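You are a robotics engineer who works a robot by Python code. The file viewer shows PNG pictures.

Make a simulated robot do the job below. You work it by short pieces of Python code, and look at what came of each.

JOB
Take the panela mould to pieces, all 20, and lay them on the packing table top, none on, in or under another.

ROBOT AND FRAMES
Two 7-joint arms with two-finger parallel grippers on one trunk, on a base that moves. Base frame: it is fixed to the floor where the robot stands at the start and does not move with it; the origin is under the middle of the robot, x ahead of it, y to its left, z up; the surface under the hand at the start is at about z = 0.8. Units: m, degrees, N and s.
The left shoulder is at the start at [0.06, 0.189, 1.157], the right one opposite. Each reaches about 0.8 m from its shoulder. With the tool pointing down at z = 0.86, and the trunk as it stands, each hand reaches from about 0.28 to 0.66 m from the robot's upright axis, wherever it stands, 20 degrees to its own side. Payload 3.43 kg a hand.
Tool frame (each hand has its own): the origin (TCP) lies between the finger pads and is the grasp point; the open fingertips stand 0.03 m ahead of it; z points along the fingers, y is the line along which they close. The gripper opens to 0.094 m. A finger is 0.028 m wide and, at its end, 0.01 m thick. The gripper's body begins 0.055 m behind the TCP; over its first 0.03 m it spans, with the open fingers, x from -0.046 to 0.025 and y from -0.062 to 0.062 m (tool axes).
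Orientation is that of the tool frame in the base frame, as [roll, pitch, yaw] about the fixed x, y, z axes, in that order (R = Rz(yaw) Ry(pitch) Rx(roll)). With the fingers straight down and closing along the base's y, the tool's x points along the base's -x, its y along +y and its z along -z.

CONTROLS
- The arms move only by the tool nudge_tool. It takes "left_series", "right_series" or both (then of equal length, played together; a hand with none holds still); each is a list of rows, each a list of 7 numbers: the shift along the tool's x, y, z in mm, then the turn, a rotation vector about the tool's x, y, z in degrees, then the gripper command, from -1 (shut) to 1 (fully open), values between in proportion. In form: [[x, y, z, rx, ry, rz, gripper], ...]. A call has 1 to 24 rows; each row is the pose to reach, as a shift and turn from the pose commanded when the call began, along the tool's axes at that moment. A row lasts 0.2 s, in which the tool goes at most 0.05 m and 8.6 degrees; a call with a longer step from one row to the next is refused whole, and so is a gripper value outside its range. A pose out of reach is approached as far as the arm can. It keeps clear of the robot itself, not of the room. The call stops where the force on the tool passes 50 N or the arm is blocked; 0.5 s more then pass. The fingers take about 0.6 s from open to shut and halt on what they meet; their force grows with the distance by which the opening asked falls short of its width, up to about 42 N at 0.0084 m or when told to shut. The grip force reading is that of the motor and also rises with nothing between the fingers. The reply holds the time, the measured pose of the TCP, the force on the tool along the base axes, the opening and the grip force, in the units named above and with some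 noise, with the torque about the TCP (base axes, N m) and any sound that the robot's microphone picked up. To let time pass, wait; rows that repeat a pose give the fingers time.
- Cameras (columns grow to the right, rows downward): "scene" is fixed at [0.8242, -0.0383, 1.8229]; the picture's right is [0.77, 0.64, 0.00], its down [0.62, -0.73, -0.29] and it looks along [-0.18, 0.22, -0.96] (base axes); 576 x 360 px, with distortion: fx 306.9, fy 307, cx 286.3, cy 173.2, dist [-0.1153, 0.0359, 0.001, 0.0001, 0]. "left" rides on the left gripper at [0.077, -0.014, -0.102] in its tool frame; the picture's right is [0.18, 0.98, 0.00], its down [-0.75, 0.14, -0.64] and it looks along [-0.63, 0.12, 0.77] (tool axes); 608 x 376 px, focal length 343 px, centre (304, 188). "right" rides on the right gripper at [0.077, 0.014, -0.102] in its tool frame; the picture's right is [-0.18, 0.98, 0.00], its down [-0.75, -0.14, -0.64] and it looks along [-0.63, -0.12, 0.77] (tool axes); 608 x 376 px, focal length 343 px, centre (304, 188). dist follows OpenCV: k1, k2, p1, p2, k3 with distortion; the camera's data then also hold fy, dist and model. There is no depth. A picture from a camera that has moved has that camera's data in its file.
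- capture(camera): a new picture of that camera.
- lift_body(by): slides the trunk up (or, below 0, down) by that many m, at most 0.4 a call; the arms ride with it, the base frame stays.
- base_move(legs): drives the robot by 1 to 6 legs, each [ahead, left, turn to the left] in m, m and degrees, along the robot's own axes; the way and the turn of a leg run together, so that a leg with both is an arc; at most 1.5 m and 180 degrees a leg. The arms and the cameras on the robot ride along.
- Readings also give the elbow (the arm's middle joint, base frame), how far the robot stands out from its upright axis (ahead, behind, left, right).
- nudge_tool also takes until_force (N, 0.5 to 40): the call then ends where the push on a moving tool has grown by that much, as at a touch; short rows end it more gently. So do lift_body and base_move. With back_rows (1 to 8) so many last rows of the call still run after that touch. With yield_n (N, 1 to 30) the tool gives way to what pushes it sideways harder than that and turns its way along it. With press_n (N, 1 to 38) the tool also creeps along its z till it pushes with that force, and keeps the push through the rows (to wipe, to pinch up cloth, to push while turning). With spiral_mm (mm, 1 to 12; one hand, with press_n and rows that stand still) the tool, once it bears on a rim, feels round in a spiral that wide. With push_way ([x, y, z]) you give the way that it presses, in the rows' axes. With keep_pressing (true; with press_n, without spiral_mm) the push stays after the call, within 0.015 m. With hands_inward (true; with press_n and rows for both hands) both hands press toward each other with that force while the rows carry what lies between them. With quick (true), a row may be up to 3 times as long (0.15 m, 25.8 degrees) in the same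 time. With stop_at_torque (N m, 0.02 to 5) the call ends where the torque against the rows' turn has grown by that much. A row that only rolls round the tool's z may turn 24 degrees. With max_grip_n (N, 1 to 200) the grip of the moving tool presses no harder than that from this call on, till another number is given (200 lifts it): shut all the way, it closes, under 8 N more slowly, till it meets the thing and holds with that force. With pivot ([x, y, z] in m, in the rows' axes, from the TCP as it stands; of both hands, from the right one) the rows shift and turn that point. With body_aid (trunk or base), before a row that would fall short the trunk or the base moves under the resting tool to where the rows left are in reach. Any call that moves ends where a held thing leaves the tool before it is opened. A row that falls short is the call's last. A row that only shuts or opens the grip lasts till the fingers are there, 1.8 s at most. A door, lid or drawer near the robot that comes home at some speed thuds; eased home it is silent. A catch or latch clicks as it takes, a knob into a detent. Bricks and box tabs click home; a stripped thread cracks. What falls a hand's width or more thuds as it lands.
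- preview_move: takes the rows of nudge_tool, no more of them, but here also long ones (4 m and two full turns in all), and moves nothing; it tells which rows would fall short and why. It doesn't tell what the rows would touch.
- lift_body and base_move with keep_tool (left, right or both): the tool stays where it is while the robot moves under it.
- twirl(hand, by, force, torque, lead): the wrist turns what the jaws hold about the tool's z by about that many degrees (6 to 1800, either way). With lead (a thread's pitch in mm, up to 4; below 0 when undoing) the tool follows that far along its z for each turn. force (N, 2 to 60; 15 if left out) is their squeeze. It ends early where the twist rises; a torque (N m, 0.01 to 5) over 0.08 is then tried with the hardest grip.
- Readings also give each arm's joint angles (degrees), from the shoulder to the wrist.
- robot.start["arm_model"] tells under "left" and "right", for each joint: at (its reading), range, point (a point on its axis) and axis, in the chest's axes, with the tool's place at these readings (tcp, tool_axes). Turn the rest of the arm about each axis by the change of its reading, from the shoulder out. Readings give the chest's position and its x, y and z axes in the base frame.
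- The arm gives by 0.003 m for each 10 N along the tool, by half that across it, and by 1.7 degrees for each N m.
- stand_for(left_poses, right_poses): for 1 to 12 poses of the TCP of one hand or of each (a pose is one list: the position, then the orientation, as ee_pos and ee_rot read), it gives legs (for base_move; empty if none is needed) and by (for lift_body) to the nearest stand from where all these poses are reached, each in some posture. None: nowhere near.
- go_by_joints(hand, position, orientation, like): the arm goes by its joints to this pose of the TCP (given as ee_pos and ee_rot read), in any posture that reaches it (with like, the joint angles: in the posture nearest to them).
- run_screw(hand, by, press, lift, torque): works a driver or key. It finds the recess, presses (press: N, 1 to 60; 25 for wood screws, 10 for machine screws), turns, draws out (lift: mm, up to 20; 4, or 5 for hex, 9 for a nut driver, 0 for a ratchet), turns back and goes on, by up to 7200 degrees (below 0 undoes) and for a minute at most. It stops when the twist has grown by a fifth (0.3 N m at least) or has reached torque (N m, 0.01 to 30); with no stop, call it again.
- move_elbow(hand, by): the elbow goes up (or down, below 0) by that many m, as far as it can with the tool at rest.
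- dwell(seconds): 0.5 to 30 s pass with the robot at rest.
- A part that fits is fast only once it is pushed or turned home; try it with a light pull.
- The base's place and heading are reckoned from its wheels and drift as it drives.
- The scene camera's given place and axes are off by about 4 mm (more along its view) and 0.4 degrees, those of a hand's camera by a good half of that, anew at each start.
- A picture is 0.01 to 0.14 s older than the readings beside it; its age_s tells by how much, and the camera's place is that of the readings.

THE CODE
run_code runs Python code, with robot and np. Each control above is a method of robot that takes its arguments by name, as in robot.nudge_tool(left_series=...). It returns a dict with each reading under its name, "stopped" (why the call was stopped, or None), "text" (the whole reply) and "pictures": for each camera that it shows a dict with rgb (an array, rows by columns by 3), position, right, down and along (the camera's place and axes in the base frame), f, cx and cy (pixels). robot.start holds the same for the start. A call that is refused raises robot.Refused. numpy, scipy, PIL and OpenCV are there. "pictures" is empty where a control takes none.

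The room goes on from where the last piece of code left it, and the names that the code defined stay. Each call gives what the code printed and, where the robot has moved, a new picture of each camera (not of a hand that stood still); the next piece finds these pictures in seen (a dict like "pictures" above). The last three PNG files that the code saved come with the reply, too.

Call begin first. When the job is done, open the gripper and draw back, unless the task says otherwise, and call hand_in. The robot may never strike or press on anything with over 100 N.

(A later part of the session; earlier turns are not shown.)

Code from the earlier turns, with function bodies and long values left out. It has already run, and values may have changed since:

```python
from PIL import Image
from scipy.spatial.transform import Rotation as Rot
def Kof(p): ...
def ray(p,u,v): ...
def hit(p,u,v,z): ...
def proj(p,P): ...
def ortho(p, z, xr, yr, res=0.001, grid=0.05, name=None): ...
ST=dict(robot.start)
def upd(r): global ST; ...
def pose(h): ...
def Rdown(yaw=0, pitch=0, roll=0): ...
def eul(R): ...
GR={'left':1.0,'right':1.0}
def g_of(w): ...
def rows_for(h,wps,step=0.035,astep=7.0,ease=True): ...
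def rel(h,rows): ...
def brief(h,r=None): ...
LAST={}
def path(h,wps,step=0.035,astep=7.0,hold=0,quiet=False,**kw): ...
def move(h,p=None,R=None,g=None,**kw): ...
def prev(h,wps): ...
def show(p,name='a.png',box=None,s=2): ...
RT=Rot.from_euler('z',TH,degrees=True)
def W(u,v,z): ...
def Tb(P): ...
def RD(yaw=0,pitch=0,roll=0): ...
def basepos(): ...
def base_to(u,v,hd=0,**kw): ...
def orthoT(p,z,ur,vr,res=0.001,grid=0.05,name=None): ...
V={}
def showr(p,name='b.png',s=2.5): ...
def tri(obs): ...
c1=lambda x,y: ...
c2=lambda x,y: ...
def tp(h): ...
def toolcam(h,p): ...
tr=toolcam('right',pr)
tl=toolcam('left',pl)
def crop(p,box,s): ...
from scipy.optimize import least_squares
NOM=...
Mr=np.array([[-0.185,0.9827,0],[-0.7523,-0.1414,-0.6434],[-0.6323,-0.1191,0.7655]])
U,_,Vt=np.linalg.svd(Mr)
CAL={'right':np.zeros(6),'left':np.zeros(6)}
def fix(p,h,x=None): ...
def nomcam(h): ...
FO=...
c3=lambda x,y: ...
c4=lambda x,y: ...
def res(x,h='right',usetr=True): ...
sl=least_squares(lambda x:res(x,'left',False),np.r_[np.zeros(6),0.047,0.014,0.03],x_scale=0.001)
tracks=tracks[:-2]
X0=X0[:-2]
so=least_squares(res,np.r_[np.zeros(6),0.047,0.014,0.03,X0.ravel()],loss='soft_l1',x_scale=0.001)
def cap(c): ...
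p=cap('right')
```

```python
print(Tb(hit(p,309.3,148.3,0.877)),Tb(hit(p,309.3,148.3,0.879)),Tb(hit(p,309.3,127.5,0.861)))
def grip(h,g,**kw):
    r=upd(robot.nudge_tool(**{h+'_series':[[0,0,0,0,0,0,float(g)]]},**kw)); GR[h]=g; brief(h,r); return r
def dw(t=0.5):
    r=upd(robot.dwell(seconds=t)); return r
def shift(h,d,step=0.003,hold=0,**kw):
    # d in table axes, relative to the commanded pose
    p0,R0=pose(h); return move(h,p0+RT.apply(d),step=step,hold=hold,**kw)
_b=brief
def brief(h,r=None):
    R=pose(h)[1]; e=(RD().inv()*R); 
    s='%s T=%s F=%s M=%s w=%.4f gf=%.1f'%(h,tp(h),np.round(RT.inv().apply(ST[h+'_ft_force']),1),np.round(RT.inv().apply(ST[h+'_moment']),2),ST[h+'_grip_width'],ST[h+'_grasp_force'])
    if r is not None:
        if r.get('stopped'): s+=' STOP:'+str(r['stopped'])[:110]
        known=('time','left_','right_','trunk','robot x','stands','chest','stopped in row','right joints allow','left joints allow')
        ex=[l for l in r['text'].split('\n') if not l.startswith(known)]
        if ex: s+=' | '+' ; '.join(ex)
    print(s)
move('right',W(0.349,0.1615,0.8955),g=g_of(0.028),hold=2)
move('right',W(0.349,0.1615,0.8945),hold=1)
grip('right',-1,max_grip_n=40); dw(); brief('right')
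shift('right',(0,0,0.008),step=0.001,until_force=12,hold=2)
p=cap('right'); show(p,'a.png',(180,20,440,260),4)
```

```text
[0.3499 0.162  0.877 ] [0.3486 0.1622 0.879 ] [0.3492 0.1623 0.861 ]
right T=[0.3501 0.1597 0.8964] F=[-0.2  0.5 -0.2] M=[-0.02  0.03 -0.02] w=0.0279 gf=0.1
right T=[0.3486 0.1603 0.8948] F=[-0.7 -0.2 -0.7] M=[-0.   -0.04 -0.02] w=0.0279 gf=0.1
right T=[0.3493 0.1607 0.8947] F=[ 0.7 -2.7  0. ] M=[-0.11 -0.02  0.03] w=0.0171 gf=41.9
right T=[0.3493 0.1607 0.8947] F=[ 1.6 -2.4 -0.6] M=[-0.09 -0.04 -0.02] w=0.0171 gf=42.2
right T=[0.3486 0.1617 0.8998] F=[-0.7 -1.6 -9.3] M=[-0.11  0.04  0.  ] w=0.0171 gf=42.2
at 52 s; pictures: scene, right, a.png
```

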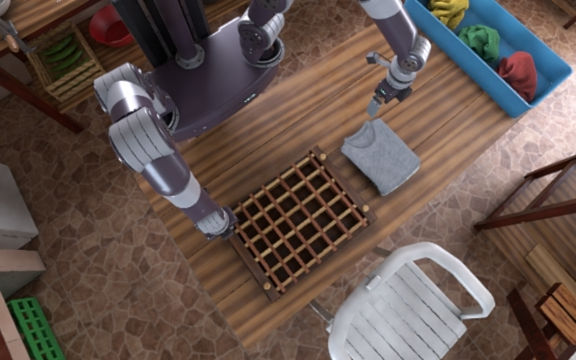

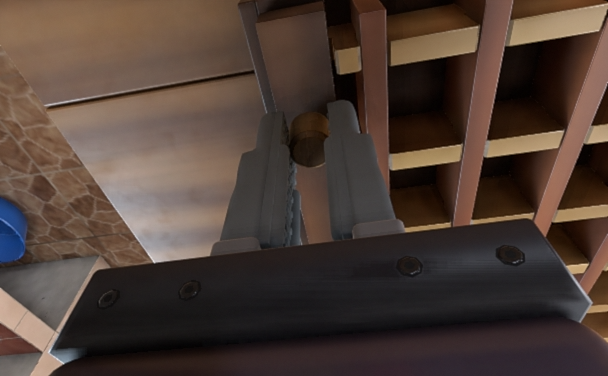

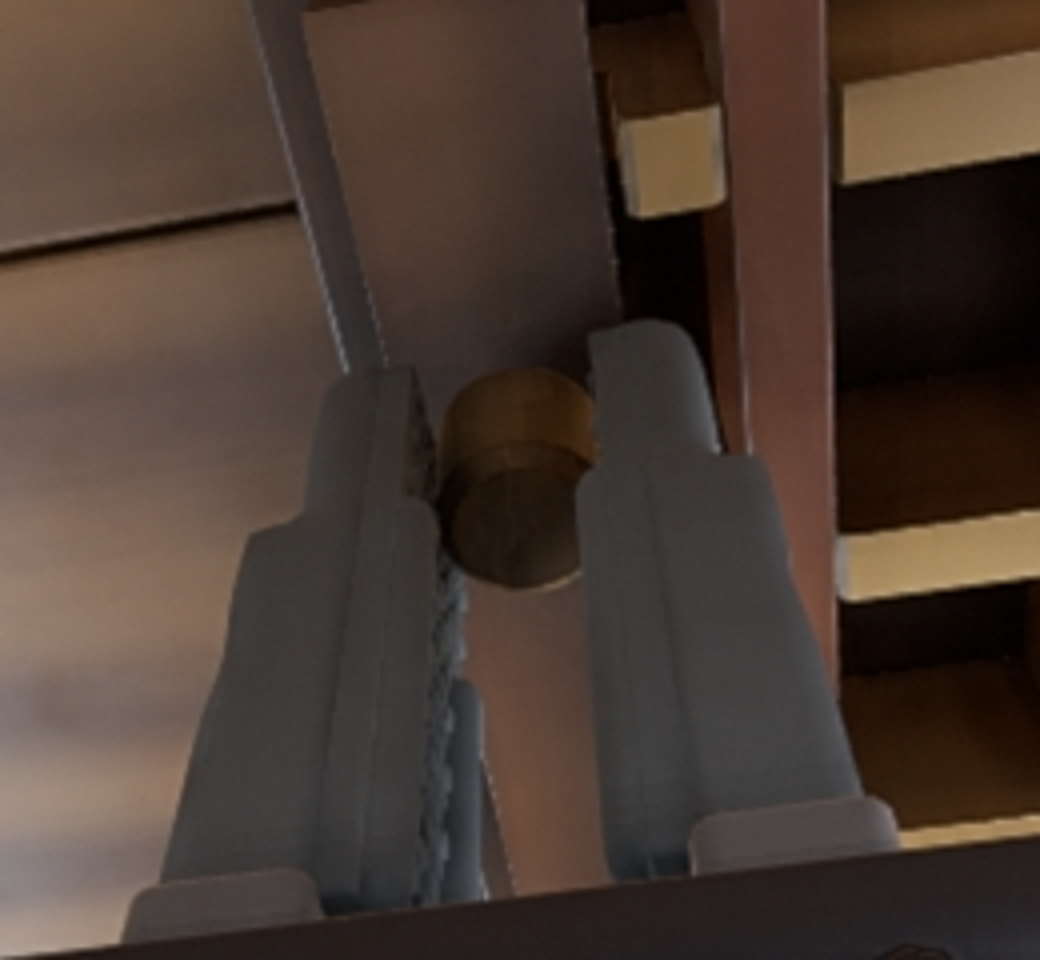

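```python
p1=p
print(seen.keys())
X=W(0.3235-0.005,0.177,0.8625)
print(proj(p1,[X,X+[0,0,0.005]]))
for uv in [(335.5,50),(391,41.5)]: print(Tb(hit(p1,*uv,0.8625)))
dw(1.0); brief('right')
show(p1,'a.png',s=2)
```

```text
dict_keys(['scene', 'right', 'left'])
[[331.5035  56.4349]
 [332.2985  60.9918]]
[0.3163 0.1789 0.8625]
[0.3169 0.2003 0.8625]
right T=[0.3486 0.1617 0.8998] F=[-0.7 -2.1 -9.8] M=[-0.11  0.06  0.  ] w=0.0171 gf=41.6
at 53 s; pictures: scene, a.png
```

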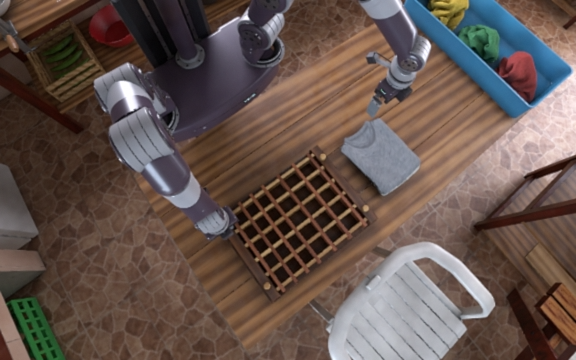

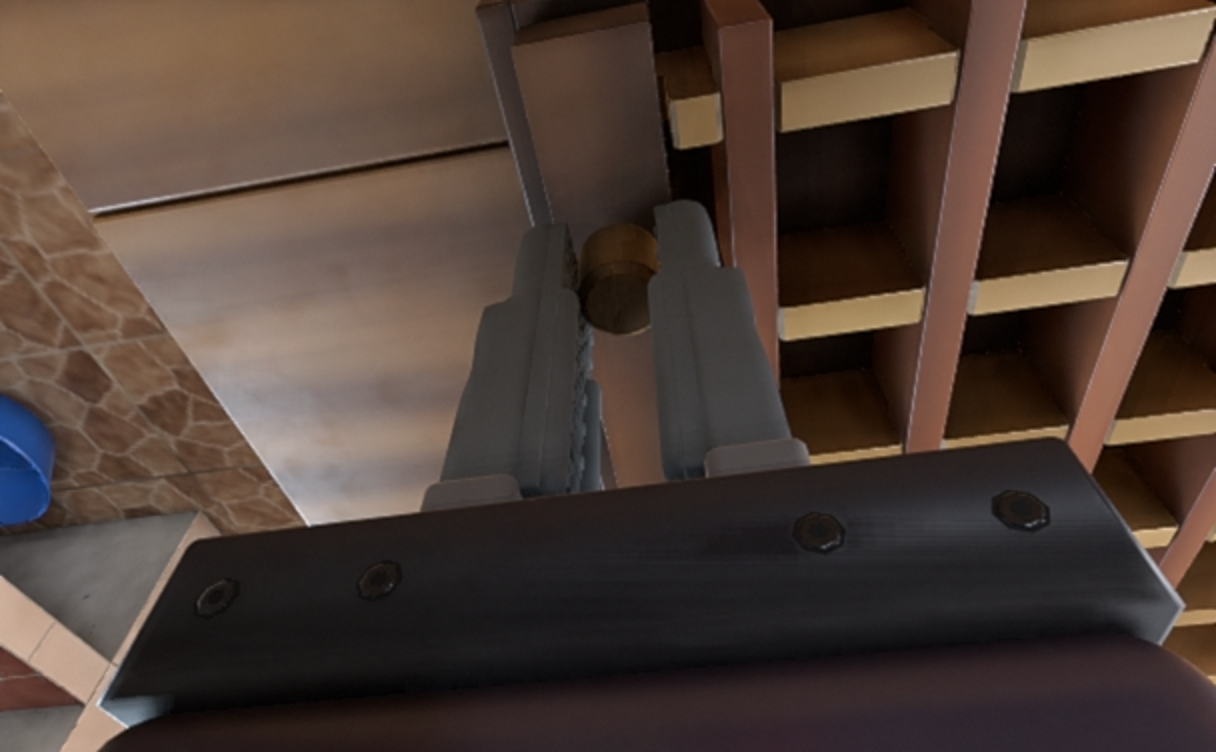

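```python
for i in range(5):
    r=shift('right',(0,0,0.007),step=0.001,until_force=8,hold=2)
    if r['stopped']: break
p=cap('right'); show(p,'a.png',s=2); print(proj(p,[X]))
```

```text
right T=[0.3483 0.1618 0.9118] F=[-1.6 -1.  -2.2] M=[-0.14  0.07 -0.02] w=0.0171 gf=41.9
right T=[0.3496 0.1623 0.9194] F=[ 0.3  0.4 -0.1] M=[ 0.02 -0.01  0.  ] w=0.0171 gf=42.5 | heard: pop
right T=[0.3484 0.1626 0.9251] F=[ 0.8  0.2 -0.5] M=[-0.03  0.02 -0.05] w=0.0171 gf=41.8
right T=[0.3484 0.1622 0.9305] F=[-0.4  0.2  0.5] M=[ 0.   -0.01  0.03] w=0.0171 gf=42.1
right T=[0.3494 0.1624 0.9376] F=[ 0.5  0.7 -0.8] M=[ 0.02 -0.01 -0.01] w=0.0171 gf=42.1
[[323.9531  26.9658]]
at 64 s; pictures: scene, right, a.png
```

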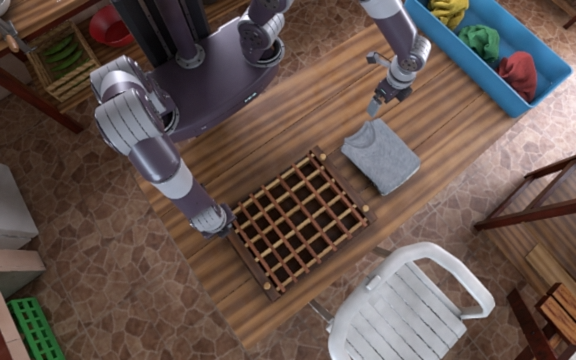

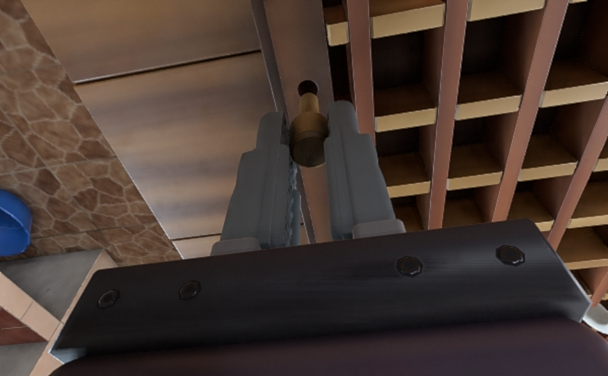

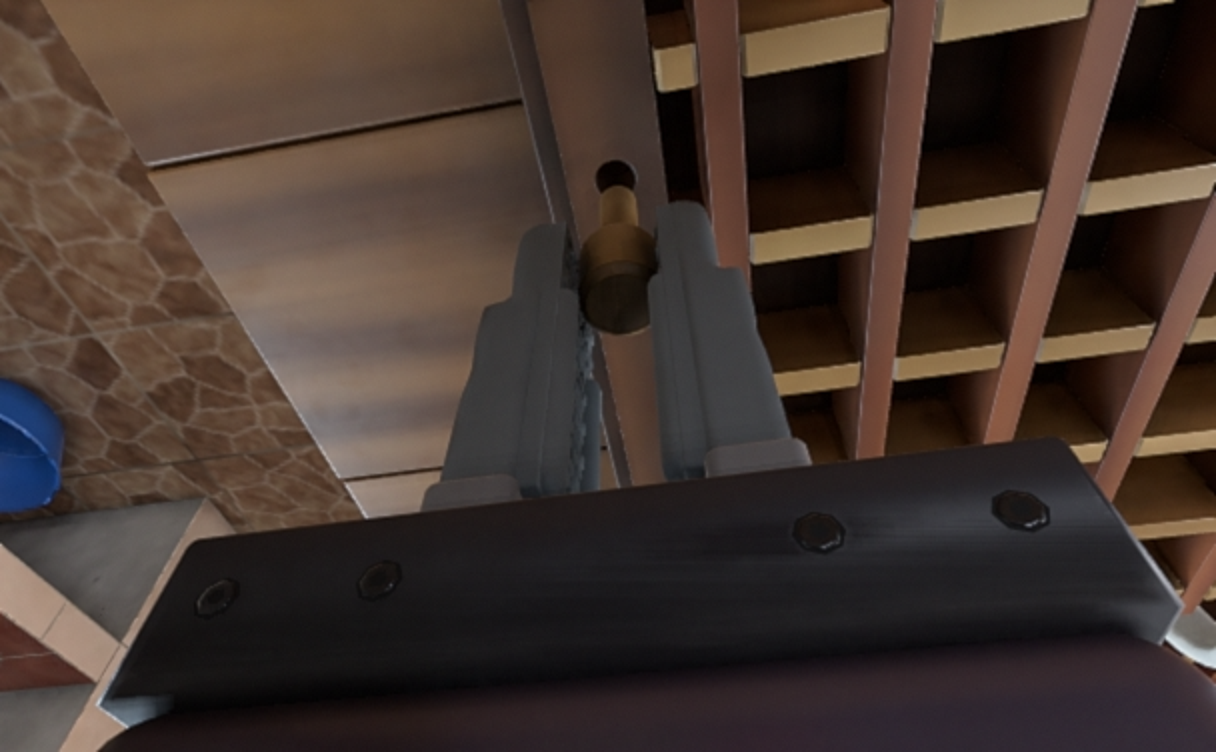

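```python
def tool_hit(p,u,v,axis,val):
    o,d=ray(p,u,v); o=p['toolR'].T@(o-p['toolP']); d=p['toolR'].T@d
    return o+d*(val-o[axis])/d[axis]
show(p,'a.png',(270,70,350,180),10)
print(tool_hit(p,308.7,93,0,0.005),tool_hit(p,309,112,0,0.009),tool_hit(p,309,167,0,-0.009))
prev('right',[(W(0.349,0.162,0.97),RD(0,0),None),(W(0.38,0.04,0.95),RD(-45,-15),None),(W(0.38,0.04,0.88),RD(-90,-45),None),(W(0.38,0.04,0.83),RD(-90,-45),None),(W(0.6,0.04,0.83),RD(-90,-45),None)])
s=cap('scene')
for uv,z in [((80,130),0),((0,62),0.8),((65,0),0.8),((30,50),0.8)]: print(Tb(hit(s,*uv,z)))
show(s,'b.png',(0,0,200,150),5)
```

```text
[0.005  0.0004 0.0622] [0.009  0.001  0.0342] [-0.009  -0.0022  0.0187]
right hand would fall short: row 3, 4, 5 (row 3: joint 3, 6 at its end (1 is at the shoulder); short by 0.049 m and 39.0 degrees; no clear posture reaches the last pose from here; it does with the base 0.2 m ahead and 0.0 to the left; with body_aid the robot looks for a place from which the rows are in reach)
[-0.9912 -0.3539  0.    ]
[-0.8521 -0.2455  0.8   ]
[-0.9904  0.1277  0.8   ]
[-0.8236 -0.1128  0.8   ]
at 64 s; pictures: scene, a.png, b.png
```

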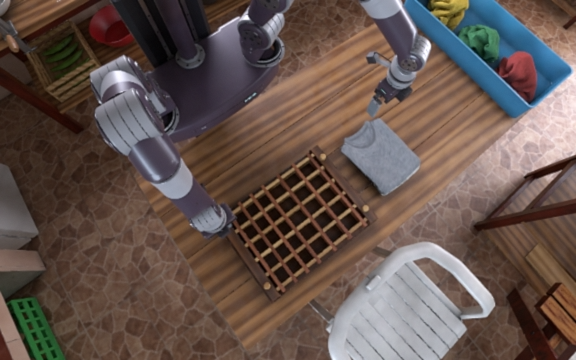

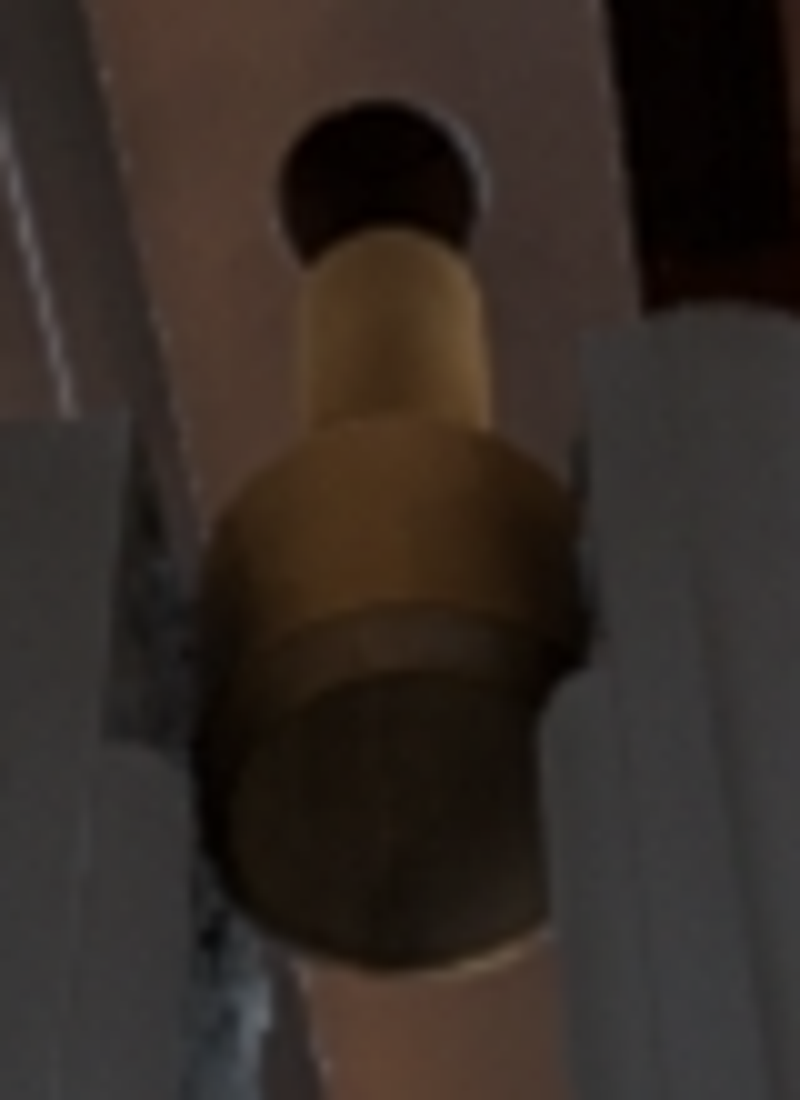

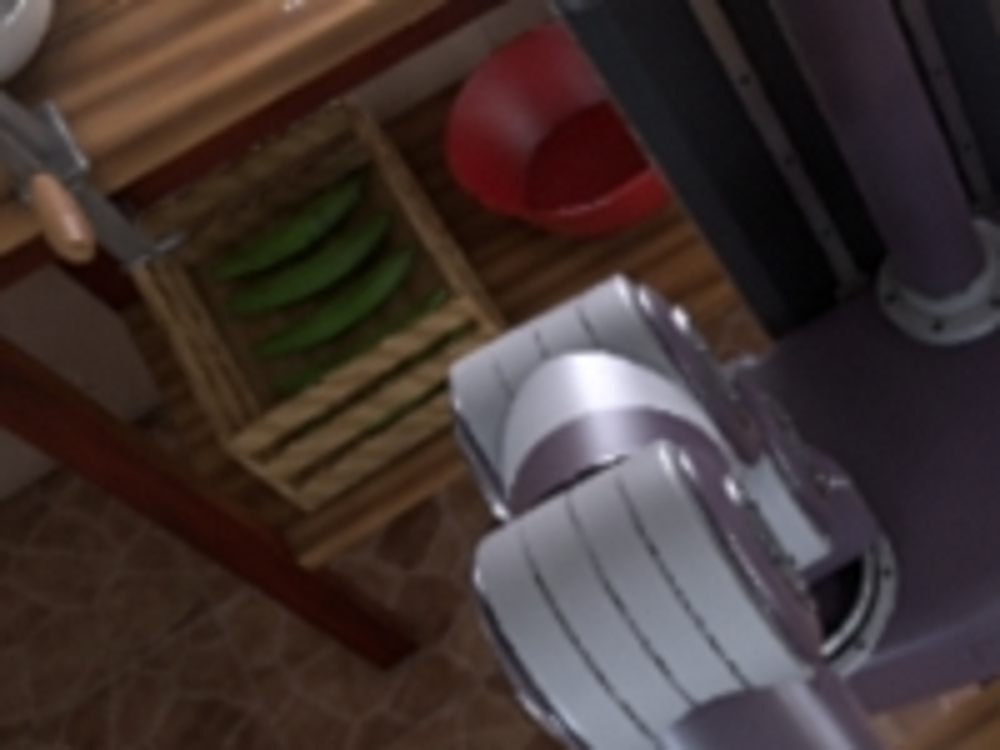

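```python
move('right',W(0.349,0.162,0.97),quiet=True)
base_to(-0.26,0.38)
prev('right',[(W(0.22,0.18,0.95),RD(0,20),None),(W(0.21,0.18,0.88),RD(0,45),None),(W(0.21,0.18,0.83),RD(0,45),None)])
path('right',[(W(0.21,0.18,0.95),RD(0,20),None),(W(0.21,0.18,0.89),RD(0,45),None)],hold=1)
show(cap('scene'),'a.png',(120,100,280,260),6)
```

```text
base (array([-0.2557,  0.3793]), 0.3000000000000007) stop None
every row is in reach
right T=[0.2101 0.1816 0.9226] F=[ 0.  -0.5  1.1] M=[-0.01 -0.01  0.01] w=0.0171 gf=42.7 | right hand out of reach, approached as far as the arm can: row 6 (row 6: joint 3 at its end (1 is at the shoulder); short by 0.015 m and 7.0 degrees)
at 68 s; pictures: scene, right, left, a.png
```

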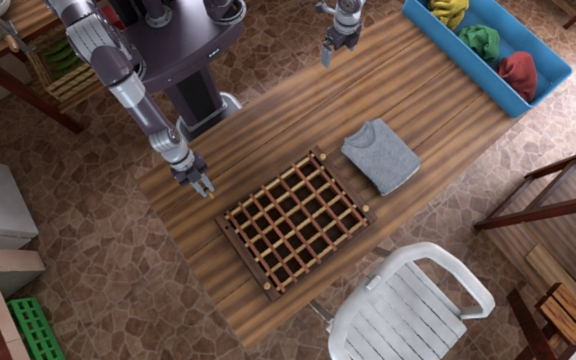

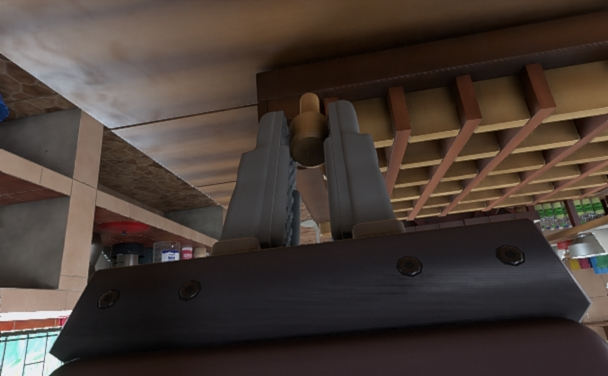

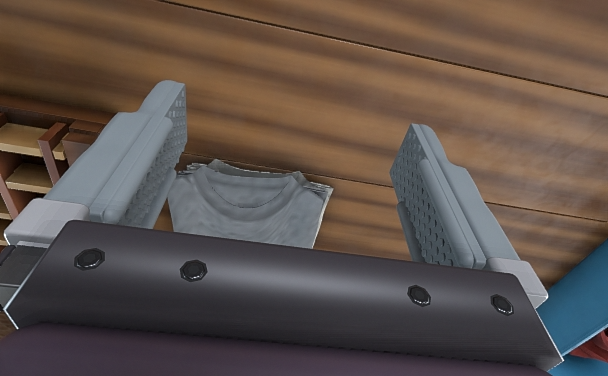

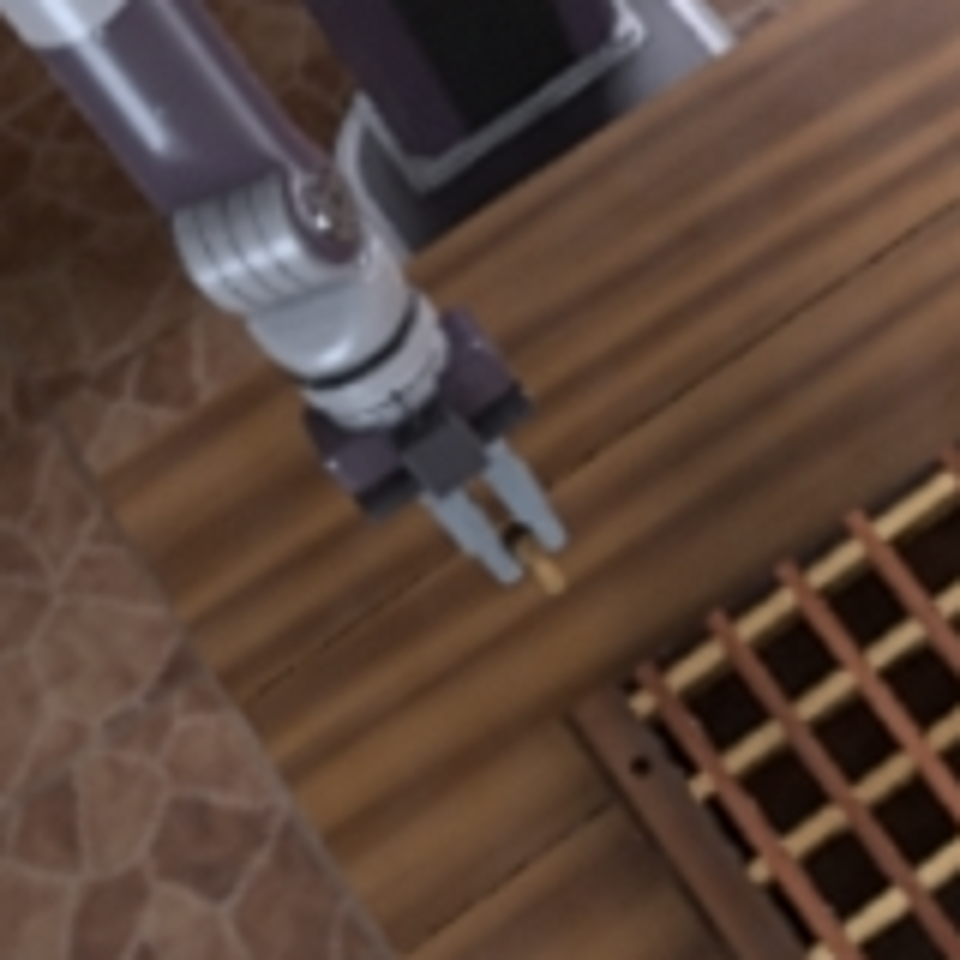

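```python
print(ST['right_joint angles'],ST['right_ee_rot'],ST['chest position'],ST['trunk travel left (down, up)'])
prev('right',[(W(0.21,0.18,0.88),RD(0,45),None),(W(0.21,0.18,0.83),RD(0,45),None)])
AM=robot.start['arm_model']
def fk(h,q):
    m=AM[h]; P=np.array(m['tcp']); R=Rot.from_matrix(np.array(m['tool_axes']).T)
    for i in range(6,-1,-1):
        a=np.array(m['axis'][i]); a=a/np.linalg.norm(a); c=np.array(m['point'][i]); Q=Rot.from_rotvec(a*np.radians(q[i]-m['at'][i]))
        P=c+Q.apply(P-c); R=Q*R
    return P,R
def chest():
    return np.array(ST['chest position']),Rot.from_matrix(np.array(ST['chest axes']).T)
c,Rc=chest(); P,R=fk('right',ST['right_joint angles']); print(c+Rc.apply(P),ST['right_ee_pos'])
def ik(h,Pc,Rc_,q0=None):
    m=AM[h]; lo,hi=np.array(m['range']).T; mid=(lo+hi)/2; q0=np.array(m['at'] if q0 is None else q0,float)
    def f(q):
        P,R=fk(h,q); return np.r_[(P-Pc)*1000,np.degrees((R.inv()*Rc_).as_rotvec())*3,((q-mid)/((hi-lo)/2))**4*1.0]
    s=least_squares(f,np.clip(q0,lo+1,hi-1),bounds=(lo,hi),max_nfev=60); return np.round(s.x),round(float(np.linalg.norm(s.fun[:6])),1)
for d in (0.4,0.466,0.52,0.58):
    for dz in (0,0.08):
        print(d,dz,[ik('right',np.array([d,-0.19,z-1.156-dz]),Rdown(0,45)) for z in (0.92,0.83)])
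```

```text
[2.5, -15.6, 95.8, 65.6, 26.6, 2.4, -28.2] [179.8, 32.0, 167.0] [0.0681, 0.2646, 1.153] [-0.732, 0.258]
right hand would fall short: row 1, 2 (row 1: joint 3 at its end (1 is at the shoulder); short by 0.041 m and 13.0 degrees; another posture of the arm reaches the last pose; with body_aid the robot looks for a place from which the rows are in reach)
[ 0.4812 -0.0346  0.9212] [0.4821, -0.0325, 0.9226]
0.4 0 [(array([  0.,  15.,  53., 120.,  -0., -53.,  -0.]), 0.0), (array([  0.,  35.,  58., 105.,  -0., -63.,  -0.]), 0.0)]
0.4 0.08 [(array([  0.,  33.,  58., 107.,  -0., -62.,  -0.]), 0.0), (array([  0.,  55.,  56.,  91.,  -0., -67.,  -0.]), 0.0)]
0.466 0 [(array([  0.,  23.,  44., 112.,  -0., -43.,  -0.]), 0.0), (array([  0.,  40.,  49.,  98.,  -0., -52.,  -0.]), 0.0)]
0.466 0.08 [(array([  0.,  37.,  49., 100.,  -0., -51.,  -0.]), 0.0), (array([  0.,  60.,  43.,  89.,  -0., -57.,  -0.]), 0.0)]
0.52 0 [(array([  0.,  30.,  36., 105.,  -0., -36.,  -0.]), 0.0), (array([  0.,  47.,  38.,  94.,  -0., -44.,  -0.]), 0.0)]
0.52 0.08 [(array([  0.,  45.,  38.,  95.,  -0., -43.,  -0.]), 0.0), (array([  0.,  65.,  33.,  85.,  -0., -48.,  -0.]), 0.0)]
0.58 0 [(array([  0.,  40.,  26.,  96.,   0., -27.,  -0.]), 0.0), (array([  0.,  54.,  29.,  86.,  -0., -34.,  -0.]), 0.0)]
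0.58 0.08 [(array([  0.,  52.,  29.,  87.,  -0., -33.,  -0.]), 0.0), (array([  0.,  69.,  28.,  74.,  -0., -36.,  -0.]), 0.0)]
at 68 s; pictures: scene
```

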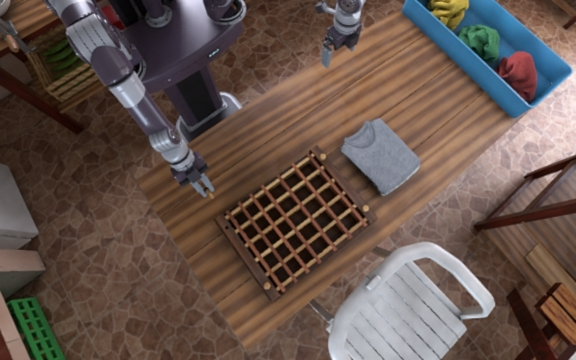

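```python
def gbj(h,P,R,like=None):
    if like is None:
        c,Rc=chest(); like,e=ik(h,Rc.inv().apply(P-c),Rc.inv()*R); 
    r=upd(robot.go_by_joints(hand=h,position=[float(x) for x in P],orientation=[float(x) for x in eul(R)],like=[float(x) for x in like])); brief(h,r); print(ST[h+'_joint angles']); return r
move('right',W(0.21,0.18,0.98))
gbj('right',W(0.21,0.18,0.97),RD(0,45))
move('right',W(0.21,0.18,0.87),hold=1); print(ST['right_joint angles'],ST['right_ee_rot'])
```

```text
right T=[0.2106 0.1788 0.9785] F=[ 0.1  0.2 -0.1] M=[-0.01 -0.01  0.04] w=0.0171 gf=42.2
Traceback (most recent call last):
  File "code24", line 7, in <module>
    gbj('right',W(0.21,0.18,0.97),RD(0,45))
    ~~~^^^^^^^^^^^^^^^^^^^^^^^^^^^^^^^^^^^^
  File "code24", line 5, in gbj
    r=upd(robot.go_by_joints(hand=h,position=[float(x) for x in P],orientation=[float(x) for x in eul(R)],like=[float(x) for x in like])); brief(h,r); print(ST[h+'_joint angles']); return r
          ~~~~~~~~~~~~~~~~~~^^^^^^^^^^^^^^^^^^^^^^^^^^^^^^^^^^^^^^^^^^^^^^^^^^^^^^^^^^^^^^^^^^^^^^^^^^^^^^^^^^^^^^^^^^^^^^^^^^^^^^^^^^^^
Refused: it found no way there; nothing moved
at 69 s; pictures: scene, right
```

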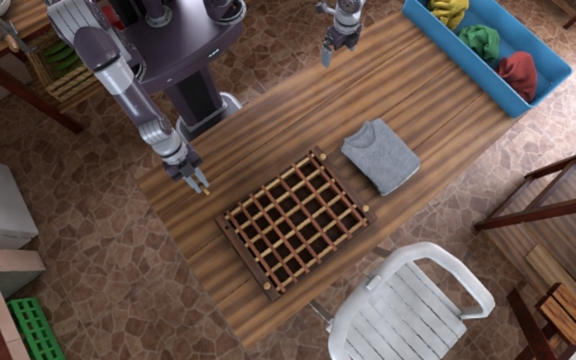

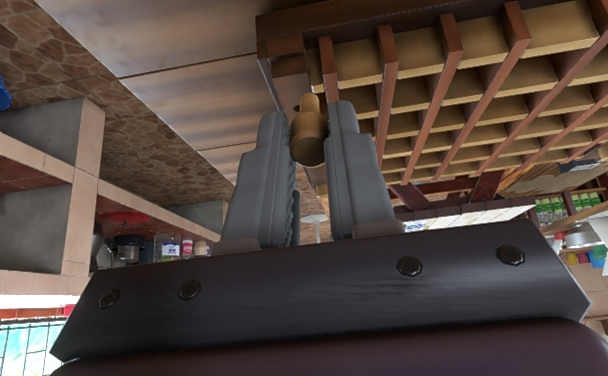

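```python
print(ST['right_joint angles'],ST['right_elbow'])
c,Rc=chest(); print(ik('right',Rc.inv().apply(W(0.21,0.18,0.97)-c),Rc.inv()*RD(0,45)))
r=upd(robot.move_elbow(hand='right',by=-0.06)); brief('right',r); print(ST['right_joint angles'],ST['right_elbow'])
prev('right',[(W(0.21,0.18,0.88),RD(0,45),None),(W(0.21,0.18,0.83),RD(0,45),None)])
```

```text
[2.8, -15.1, 76.3, 83.5, 22.1, 3.4, -24.0] [0.1979, 0.0391, 1.3533]
(array([  3.,  15.,  37., 119.,  -3., -36.,   1.]), 0.0)
right T=[0.2103 0.1794 0.9792] F=[-0.9  0.4  0.3] M=[-0.02 -0.02  0.03] w=0.0171 gf=42.0 | right hand out of reach, approached as far as the arm can: row 1
[2.9, -16.0, 76.3, 83.3, 17.1, 4.5, -19.0] [0.1924, 0.0393, 1.3517]
right hand would fall short: row 1, 2 (row 1: joint 2, 5 at its end (1 is at the shoulder); short by 0.054 m and 8.0 degrees; another posture of the arm reaches the last pose; with body_aid the robot looks for a place from which the rows are in reach)
at 70 s; pictures: scene
```

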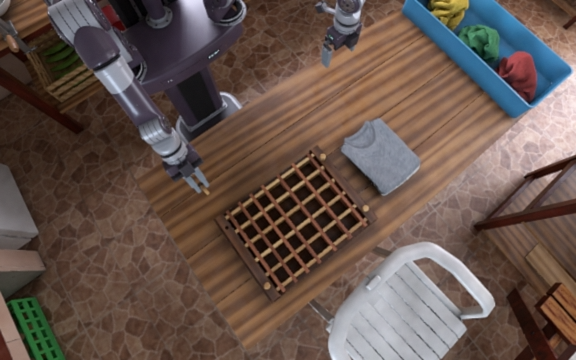

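```python
r=upd(robot.move_elbow(hand='right',by=0.06)); brief('right',r); print(ST['right_joint angles'],ST['right_elbow'])
if ST['right_joint angles'][5]>-8:
    for P,pt in [((0.21,0.19,0.95),45),((0.24,0.19,0.97),40),((0.27,0.19,1.0),45),((0.21,0.19,0.93),35)]:
        try:
            gbj('right',W(*P),RD(0,pt)); print('ok',P,pt); break
        except robot.Refused as e: print(P,pt,e)
```

```text
right T=[0.2107 0.1795 0.9789] F=[ 1.   0.7 -0.1] M=[ 0.02  0.01 -0.04] w=0.0171 gf=42.0 | right hand out of reach, approached as far as the arm can: row 1
[2.8, -10.9, 70.4, 87.8, 59.5, 1.4, -61.4] [0.2045, 0.0345, 1.3617]
(0.21, 0.19, 0.95) 45 it found no way there; nothing moved
(0.24, 0.19, 0.97) 40 it found no way there; nothing moved
(0.27, 0.19, 1.0) 45 it found no way there; nothing moved
(0.21, 0.19, 0.93) 35 it found no way there; nothing moved
at 73 s; pictures: scene
```

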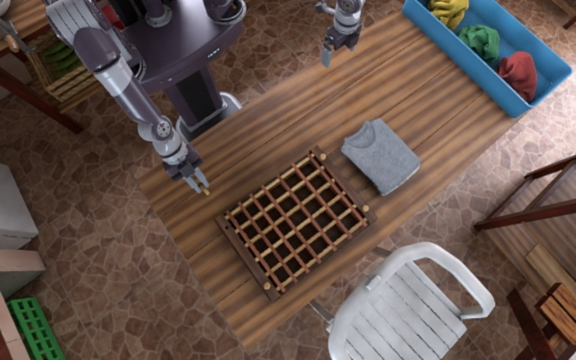

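```python
move('right',W(0.22,0.19,0.99),RD(0,5),astep=4); print(ST['right_joint angles'],ST['right_elbow'])
r=upd(robot.move_elbow(hand='right',by=0.06)); brief('right',r); print(ST['right_joint angles'],ST['right_elbow'])
for P,pt in [((0.21,0.19,0.95),45),((0.24,0.19,0.97),40),((0.27,0.19,1.0),45),((0.21,0.19,0.93),35)]:
    try:
        gbj('right',W(*P),RD(0,pt)); print('ok',P,pt); break
    except robot.Refused as e: print(P,pt,e)
```

```text
right T=[0.2215 0.1903 0.9894] F=[0.4 0.1 0.3] M=[-0.02  0.02 -0.02] w=0.0171 gf=41.7
[0.6, 23.3, 24.5, 93.5, -0.3, 33.8, 0.0] [0.2837, 0.0235, 1.3852]
right T=[0.2199 0.19   0.9883] F=[-1.2 -0.5 -1.2] M=[ 0.02 -0.1  -0.01] w=0.0171 gf=42.5 | right hand out of reach, approached as far as the arm can: row 1
[0.6, 25.0, 21.8, 95.4, -0.3, 32.9, 0.0] [0.2877, 0.0219, 1.3878]
right T=[0.21   0.1906 0.9496] F=[-0.4  0.6 -0.5] M=[0.04 0.01 0.02] w=0.0171 gf=42.1
[0.7, 16.0, 45.2, 112.8, -0.1, -39.1, -0.2]
ok (0.21, 0.19, 0.95) 45
at 78 s; pictures: scene, right
```

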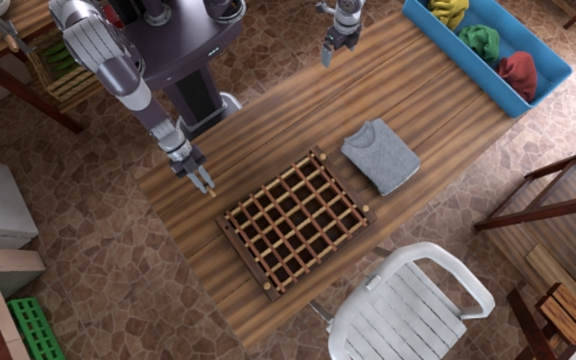

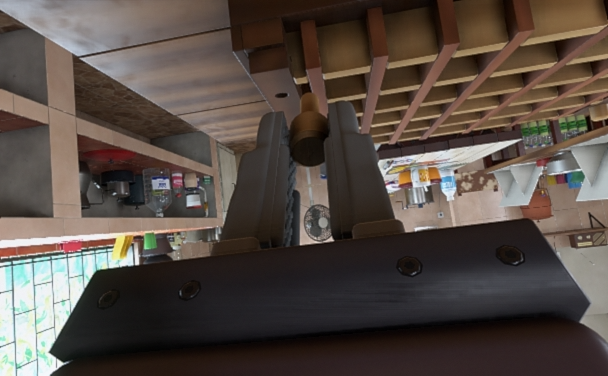

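```python
move('right',W(0.21,0.19,0.875),RD(0,45),step=0.02)
grip('right',-1,max_grip_n=6)
move('right',W(0.21,0.19,0.849),step=0.003,until_force=3)
pa=cap('right')
path('right',[(W(0.207,0.19,0.842),None,None),(W(0.203,0.19,0.8335),None,None)],step=0.0015,until_force=5,hold=1)
pb=cap('right')
Image.fromarray(np.hstack([crop(pa,(220,40,400,220),4),crop(pb,(220,40,400,220),4)])).save('a.png')
print(ST['right_joint angles'])
```

```text
right T=[0.2094 0.1909 0.8736] F=[-0.4 -0.2  0.2] M=[0.02 0.   0.03] w=0.0171 gf=41.6
right T=[0.2094 0.1897 0.8741] F=[ 0.6 -0.4  0.4] M=[-0.01 -0.01  0.03] w=0.0182 gf=7.6
right T=[0.2117 0.1903 0.8506] F=[-0.  -0.8  0. ] M=[-0.01 -0.    0.04] w=0.0182 gf=7.2
right T=[0.2078 0.1889 0.8437] F=[-0.2  0.5 -0.4] M=[-0.03 -0.05  0.03] w=0.0182 gf=7.7 STOP:stopped in row 9 (right hand): the force on the tool changed by as much as was asked; the commanded pose now l
[1.1, 35.9, 50.7, 99.4, -0.6, -50.9, 0.0]
at 84 s; pictures: scene, right, a.png
```

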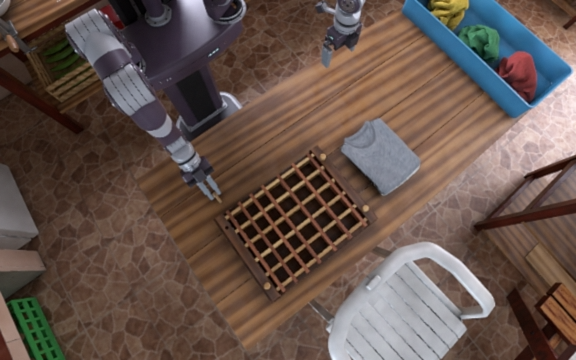

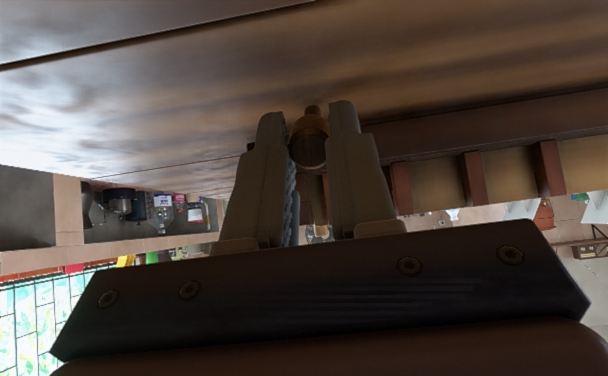

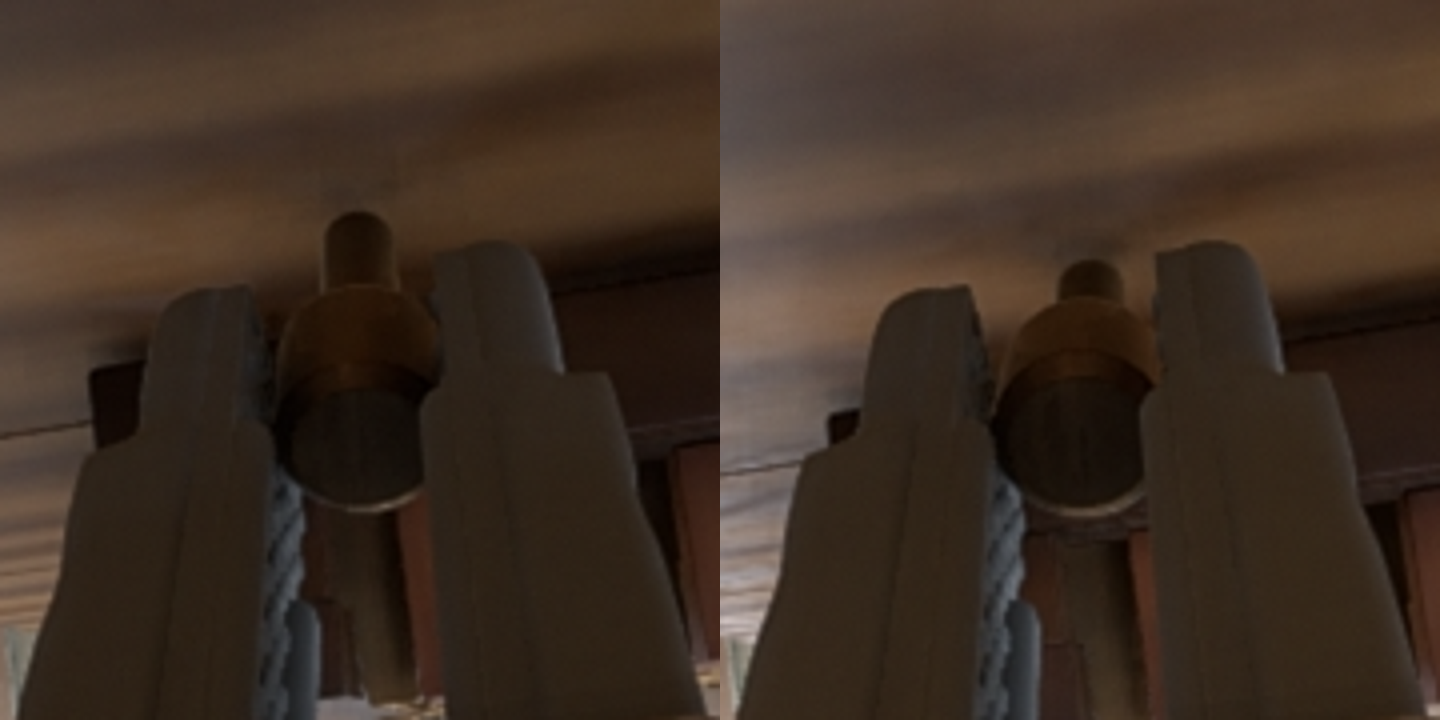

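```python
dw(1); brief('right')
shift('right',(-0.001,0,-0.002),step=0.0005,hold=3); dw(1); brief('right')
```

```text
right T=[0.2077 0.1889 0.8438] F=[0.1 0.5 1.2] M=[-0.04  0.01  0.  ] w=0.0182 gf=7.7
right T=[0.2056 0.1913 0.8401] F=[ 0.1 -0.1  0.7] M=[-0.01 -0.09 -0.03] w=0.0182 gf=7.9
right T=[0.2055 0.1914 0.8401] F=[-0.2 -0.8  2.5] M=[-0.02 -0.06  0.  ] w=0.0182 gf=7.6
at 88 s; pictures: scene
```

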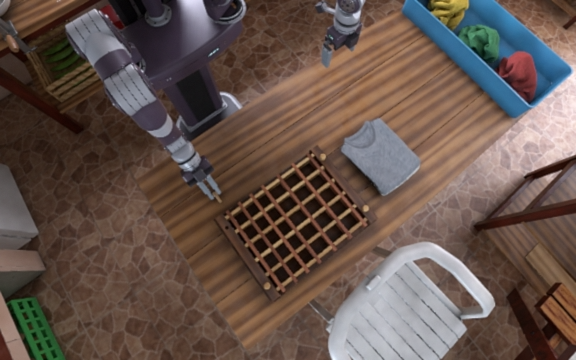

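```python
grip('right',-1,max_grip_n=3)
move('right',W(0.2025,0.191,0.8335),step=0.001,until_force=6,hold=2); dw(); brief('right')
pa=cap('right')
grip('right',g_of(0.024),max_grip_n=200); dw(1.5)
pb=cap('right')
grip('right',g_of(0.04)); dw(2)
pc=cap('right')
Image.fromarray(np.hstack([crop(q,(230,40,390,220),3) for q in (pa,pb,pc)])).save('a.png')
```

```text
right T=[0.2056 0.191  0.8402] F=[-0.2  0.8  0.3] M=[ 0.01  0.   -0.02] w=0.0186 gf=5.1
right T=[0.2035 0.1894 0.8358] F=[-0.9  1.1  1.6] M=[ 0.05 -0.05  0.01] w=0.0186 gf=4.7
right T=[0.2036 0.1893 0.8358] F=[-0.5 -0.4  0.8] M=[ 0.   -0.01  0.03] w=0.0186 gf=4.9
right T=[0.2041 0.1889 0.834 ] F=[ 0.1 -0.4  0. ] M=[ 0.02 -0.05 -0.02] w=0.0246 gf=0.2
right T=[0.2035 0.1893 0.8344] F=[ 0.8 -0.5  0. ] M=[ 0.   -0.02 -0.02] w=0.0406 gf=0.0
at 96 s; pictures: scene, right, a.png
```

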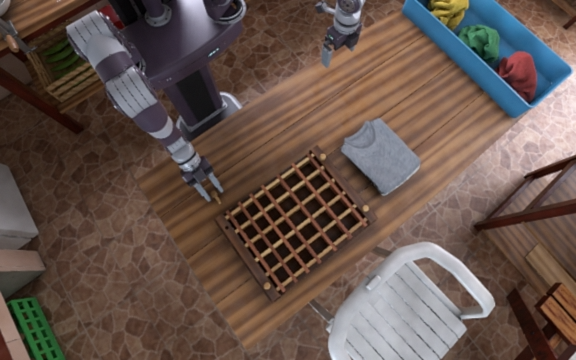

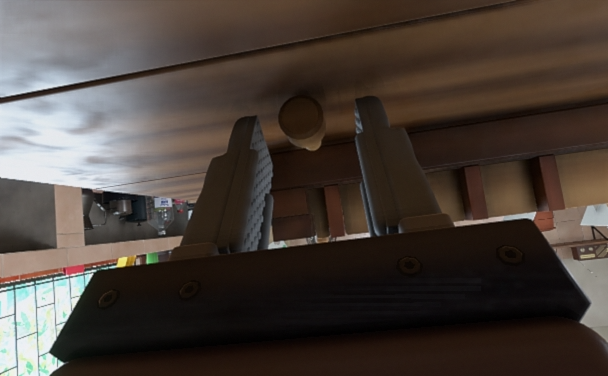

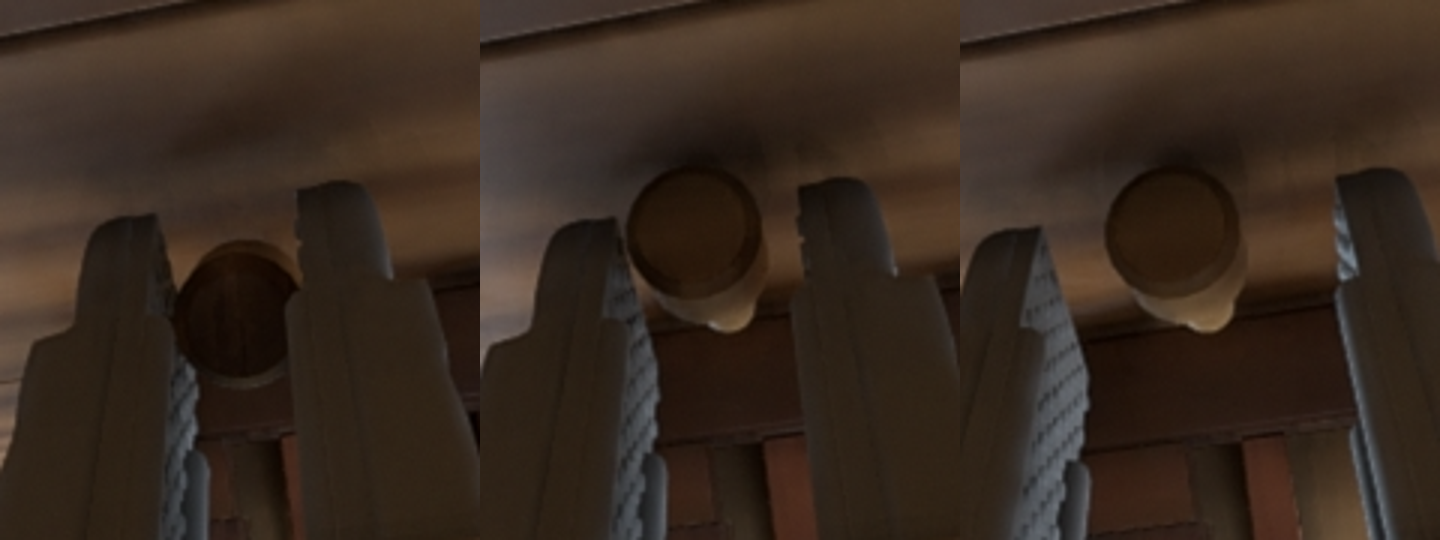

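```python
move('right',W(0.195,0.19,0.95),hold=1)
gbj('right',W(0.25,0.17,0.97),RD(0,0))
move('left',W(0.25,0.56,0.97),RD(0,0),g=g_of(0.05))
base_to(-0.04,0.37,until_force=15)
move('right',W(0.555,0.162,0.93),RD(0,0),g=g_of(0.05),hold=1)
move('left',W(0.345,0.556,0.95),RD(0,0),hold=1); V['la']=cap('left')
move('left',W(0.555,0.556,0.93),RD(0,0),hold=1); V['lb']=cap('left')
V['rb']=cap('right')
Image.fromarray(np.hstack([orthoT(V['la'],0.877,(0.30,0.40),(0.50,0.60),res=0.0002,grid=0.01),orthoT(V['lb'],0.877,(0.52,0.62),(0.50,0.60),res=0.0002,grid=0.01),orthoT(V['rb'],0.877,(0.52,0.62),(0.11,0.21),res=0.0002,grid=0.01)])).save('a.png')
```

```text
right T=[0.1943 0.1904 0.9497] F=[ 0.3 -0.3 -0.1] M=[-0.01 -0.    0.03] w=0.0406 gf=0.1
right T=[0.2496 0.1704 0.969 ] F=[ 0.6 -0.1 -1.1] M=[ 0.02  0.03 -0.04] w=0.0406 gf=0.0
[3.2, 37.6, 15.5, 86.2, 0.1, 40.6, -2.9]
left T=[0.2518 0.561  0.9727] F=[0.8 0.3 0.5] M=[0.   0.   0.01] w=0.0502 gf=0.0
base (array([-0.045 ,  0.3691]), 0.10000000000000142) stop None
right T=[0.5576 0.1617 0.9317] F=[ 0.3 -0.8 -0.4] M=[0.02 0.03 0.02] w=0.0504 gf=0.1
left T=[0.3462 0.5554 0.9491] F=[ 0.3 -0.4  0.4] M=[-0.02  0.02  0.  ] w=0.0502 gf=0.1
left T=[0.5523 0.5575 0.9333] F=[-0.8  0.   0. ] M=[ 0.    0.04 -0.01] w=0.0502 gf=0.1
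Traceback (most recent call last):
  File "code31", line 10, in <module>
    Image.fromarray(np.hstack([orthoT(V['la'],0.877,(0.30,0.40),(0.50,0.60),res=0.0002,grid=0.01),orthoT(V['lb'],0.877,(0.52,0.62),(0.50,0.60),res=0.0002,grid=0.01),orthoT(V['rb'],0.877,(0.52,0.62),(0.11,0.21),res=0.0002,grid=0.01)])).save('a.png')
                    ~~~~~~~~~^^^^^^^^^^^^^^^^^^^^^^^^^^^^^^^^^^^^^^^^^^^^^^^^^^^^^^^^^^^^^^^^^^^^^^^^^^^^^^^^^^^^^^^^^^^^^^^^^^^^^^^^^^^^^^^^^^^^^^^^^^^^^^^^^^^^^^^^^^^^^^^^^^^^^^^^^^^^^^^^^^^^^^^^^^^^^^^^^^^^^^^^^^^^^^^^^^^^^^^^^^^^
ValueError: all the input array dimensions except for the concatenation axis must match exactly, but along dimension 0, the array at index 0 has size 501 and the array at index 1 has size 500
at 112 s; pictures: scene, right, left
```

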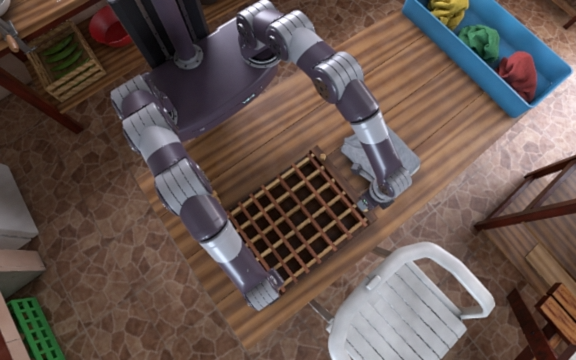

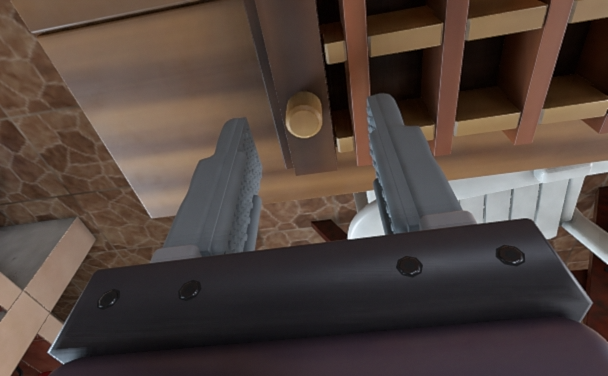

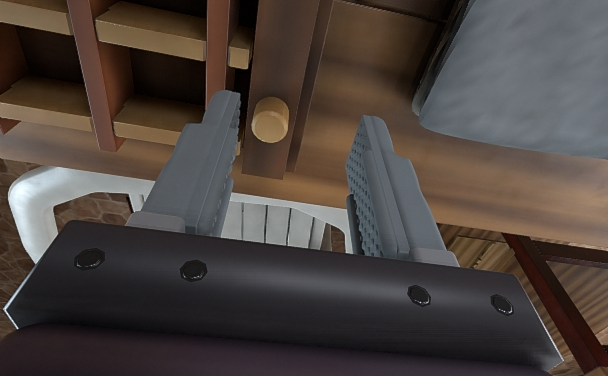

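```python
def mont(ims,name='a.png',vert=False):
    if vert:
        w=max(i.shape[1] for i in ims); o=np.vstack([np.pad(i,((0,4),(0,w-i.shape[1]),(0,0))) for i in ims])
    else:
        h=max(i.shape[0] for i in ims); o=np.hstack([np.pad(i,((0,h-i.shape[0]),(0,4),(0,0))) for i in ims])
    Image.fromarray(o).save(name)
mont([orthoT(V['la'],0.877,(0.30,0.40),(0.49,0.59),res=0.0002,grid=0.01),orthoT(V['lb'],0.877,(0.52,0.62),(0.49,0.59),res=0.0002,grid=0.01),orthoT(V['rb'],0.877,(0.52,0.62),(0.11,0.21),res=0.0002,grid=0.01)])
```

```text
at 112 s; pictures: a.png
```

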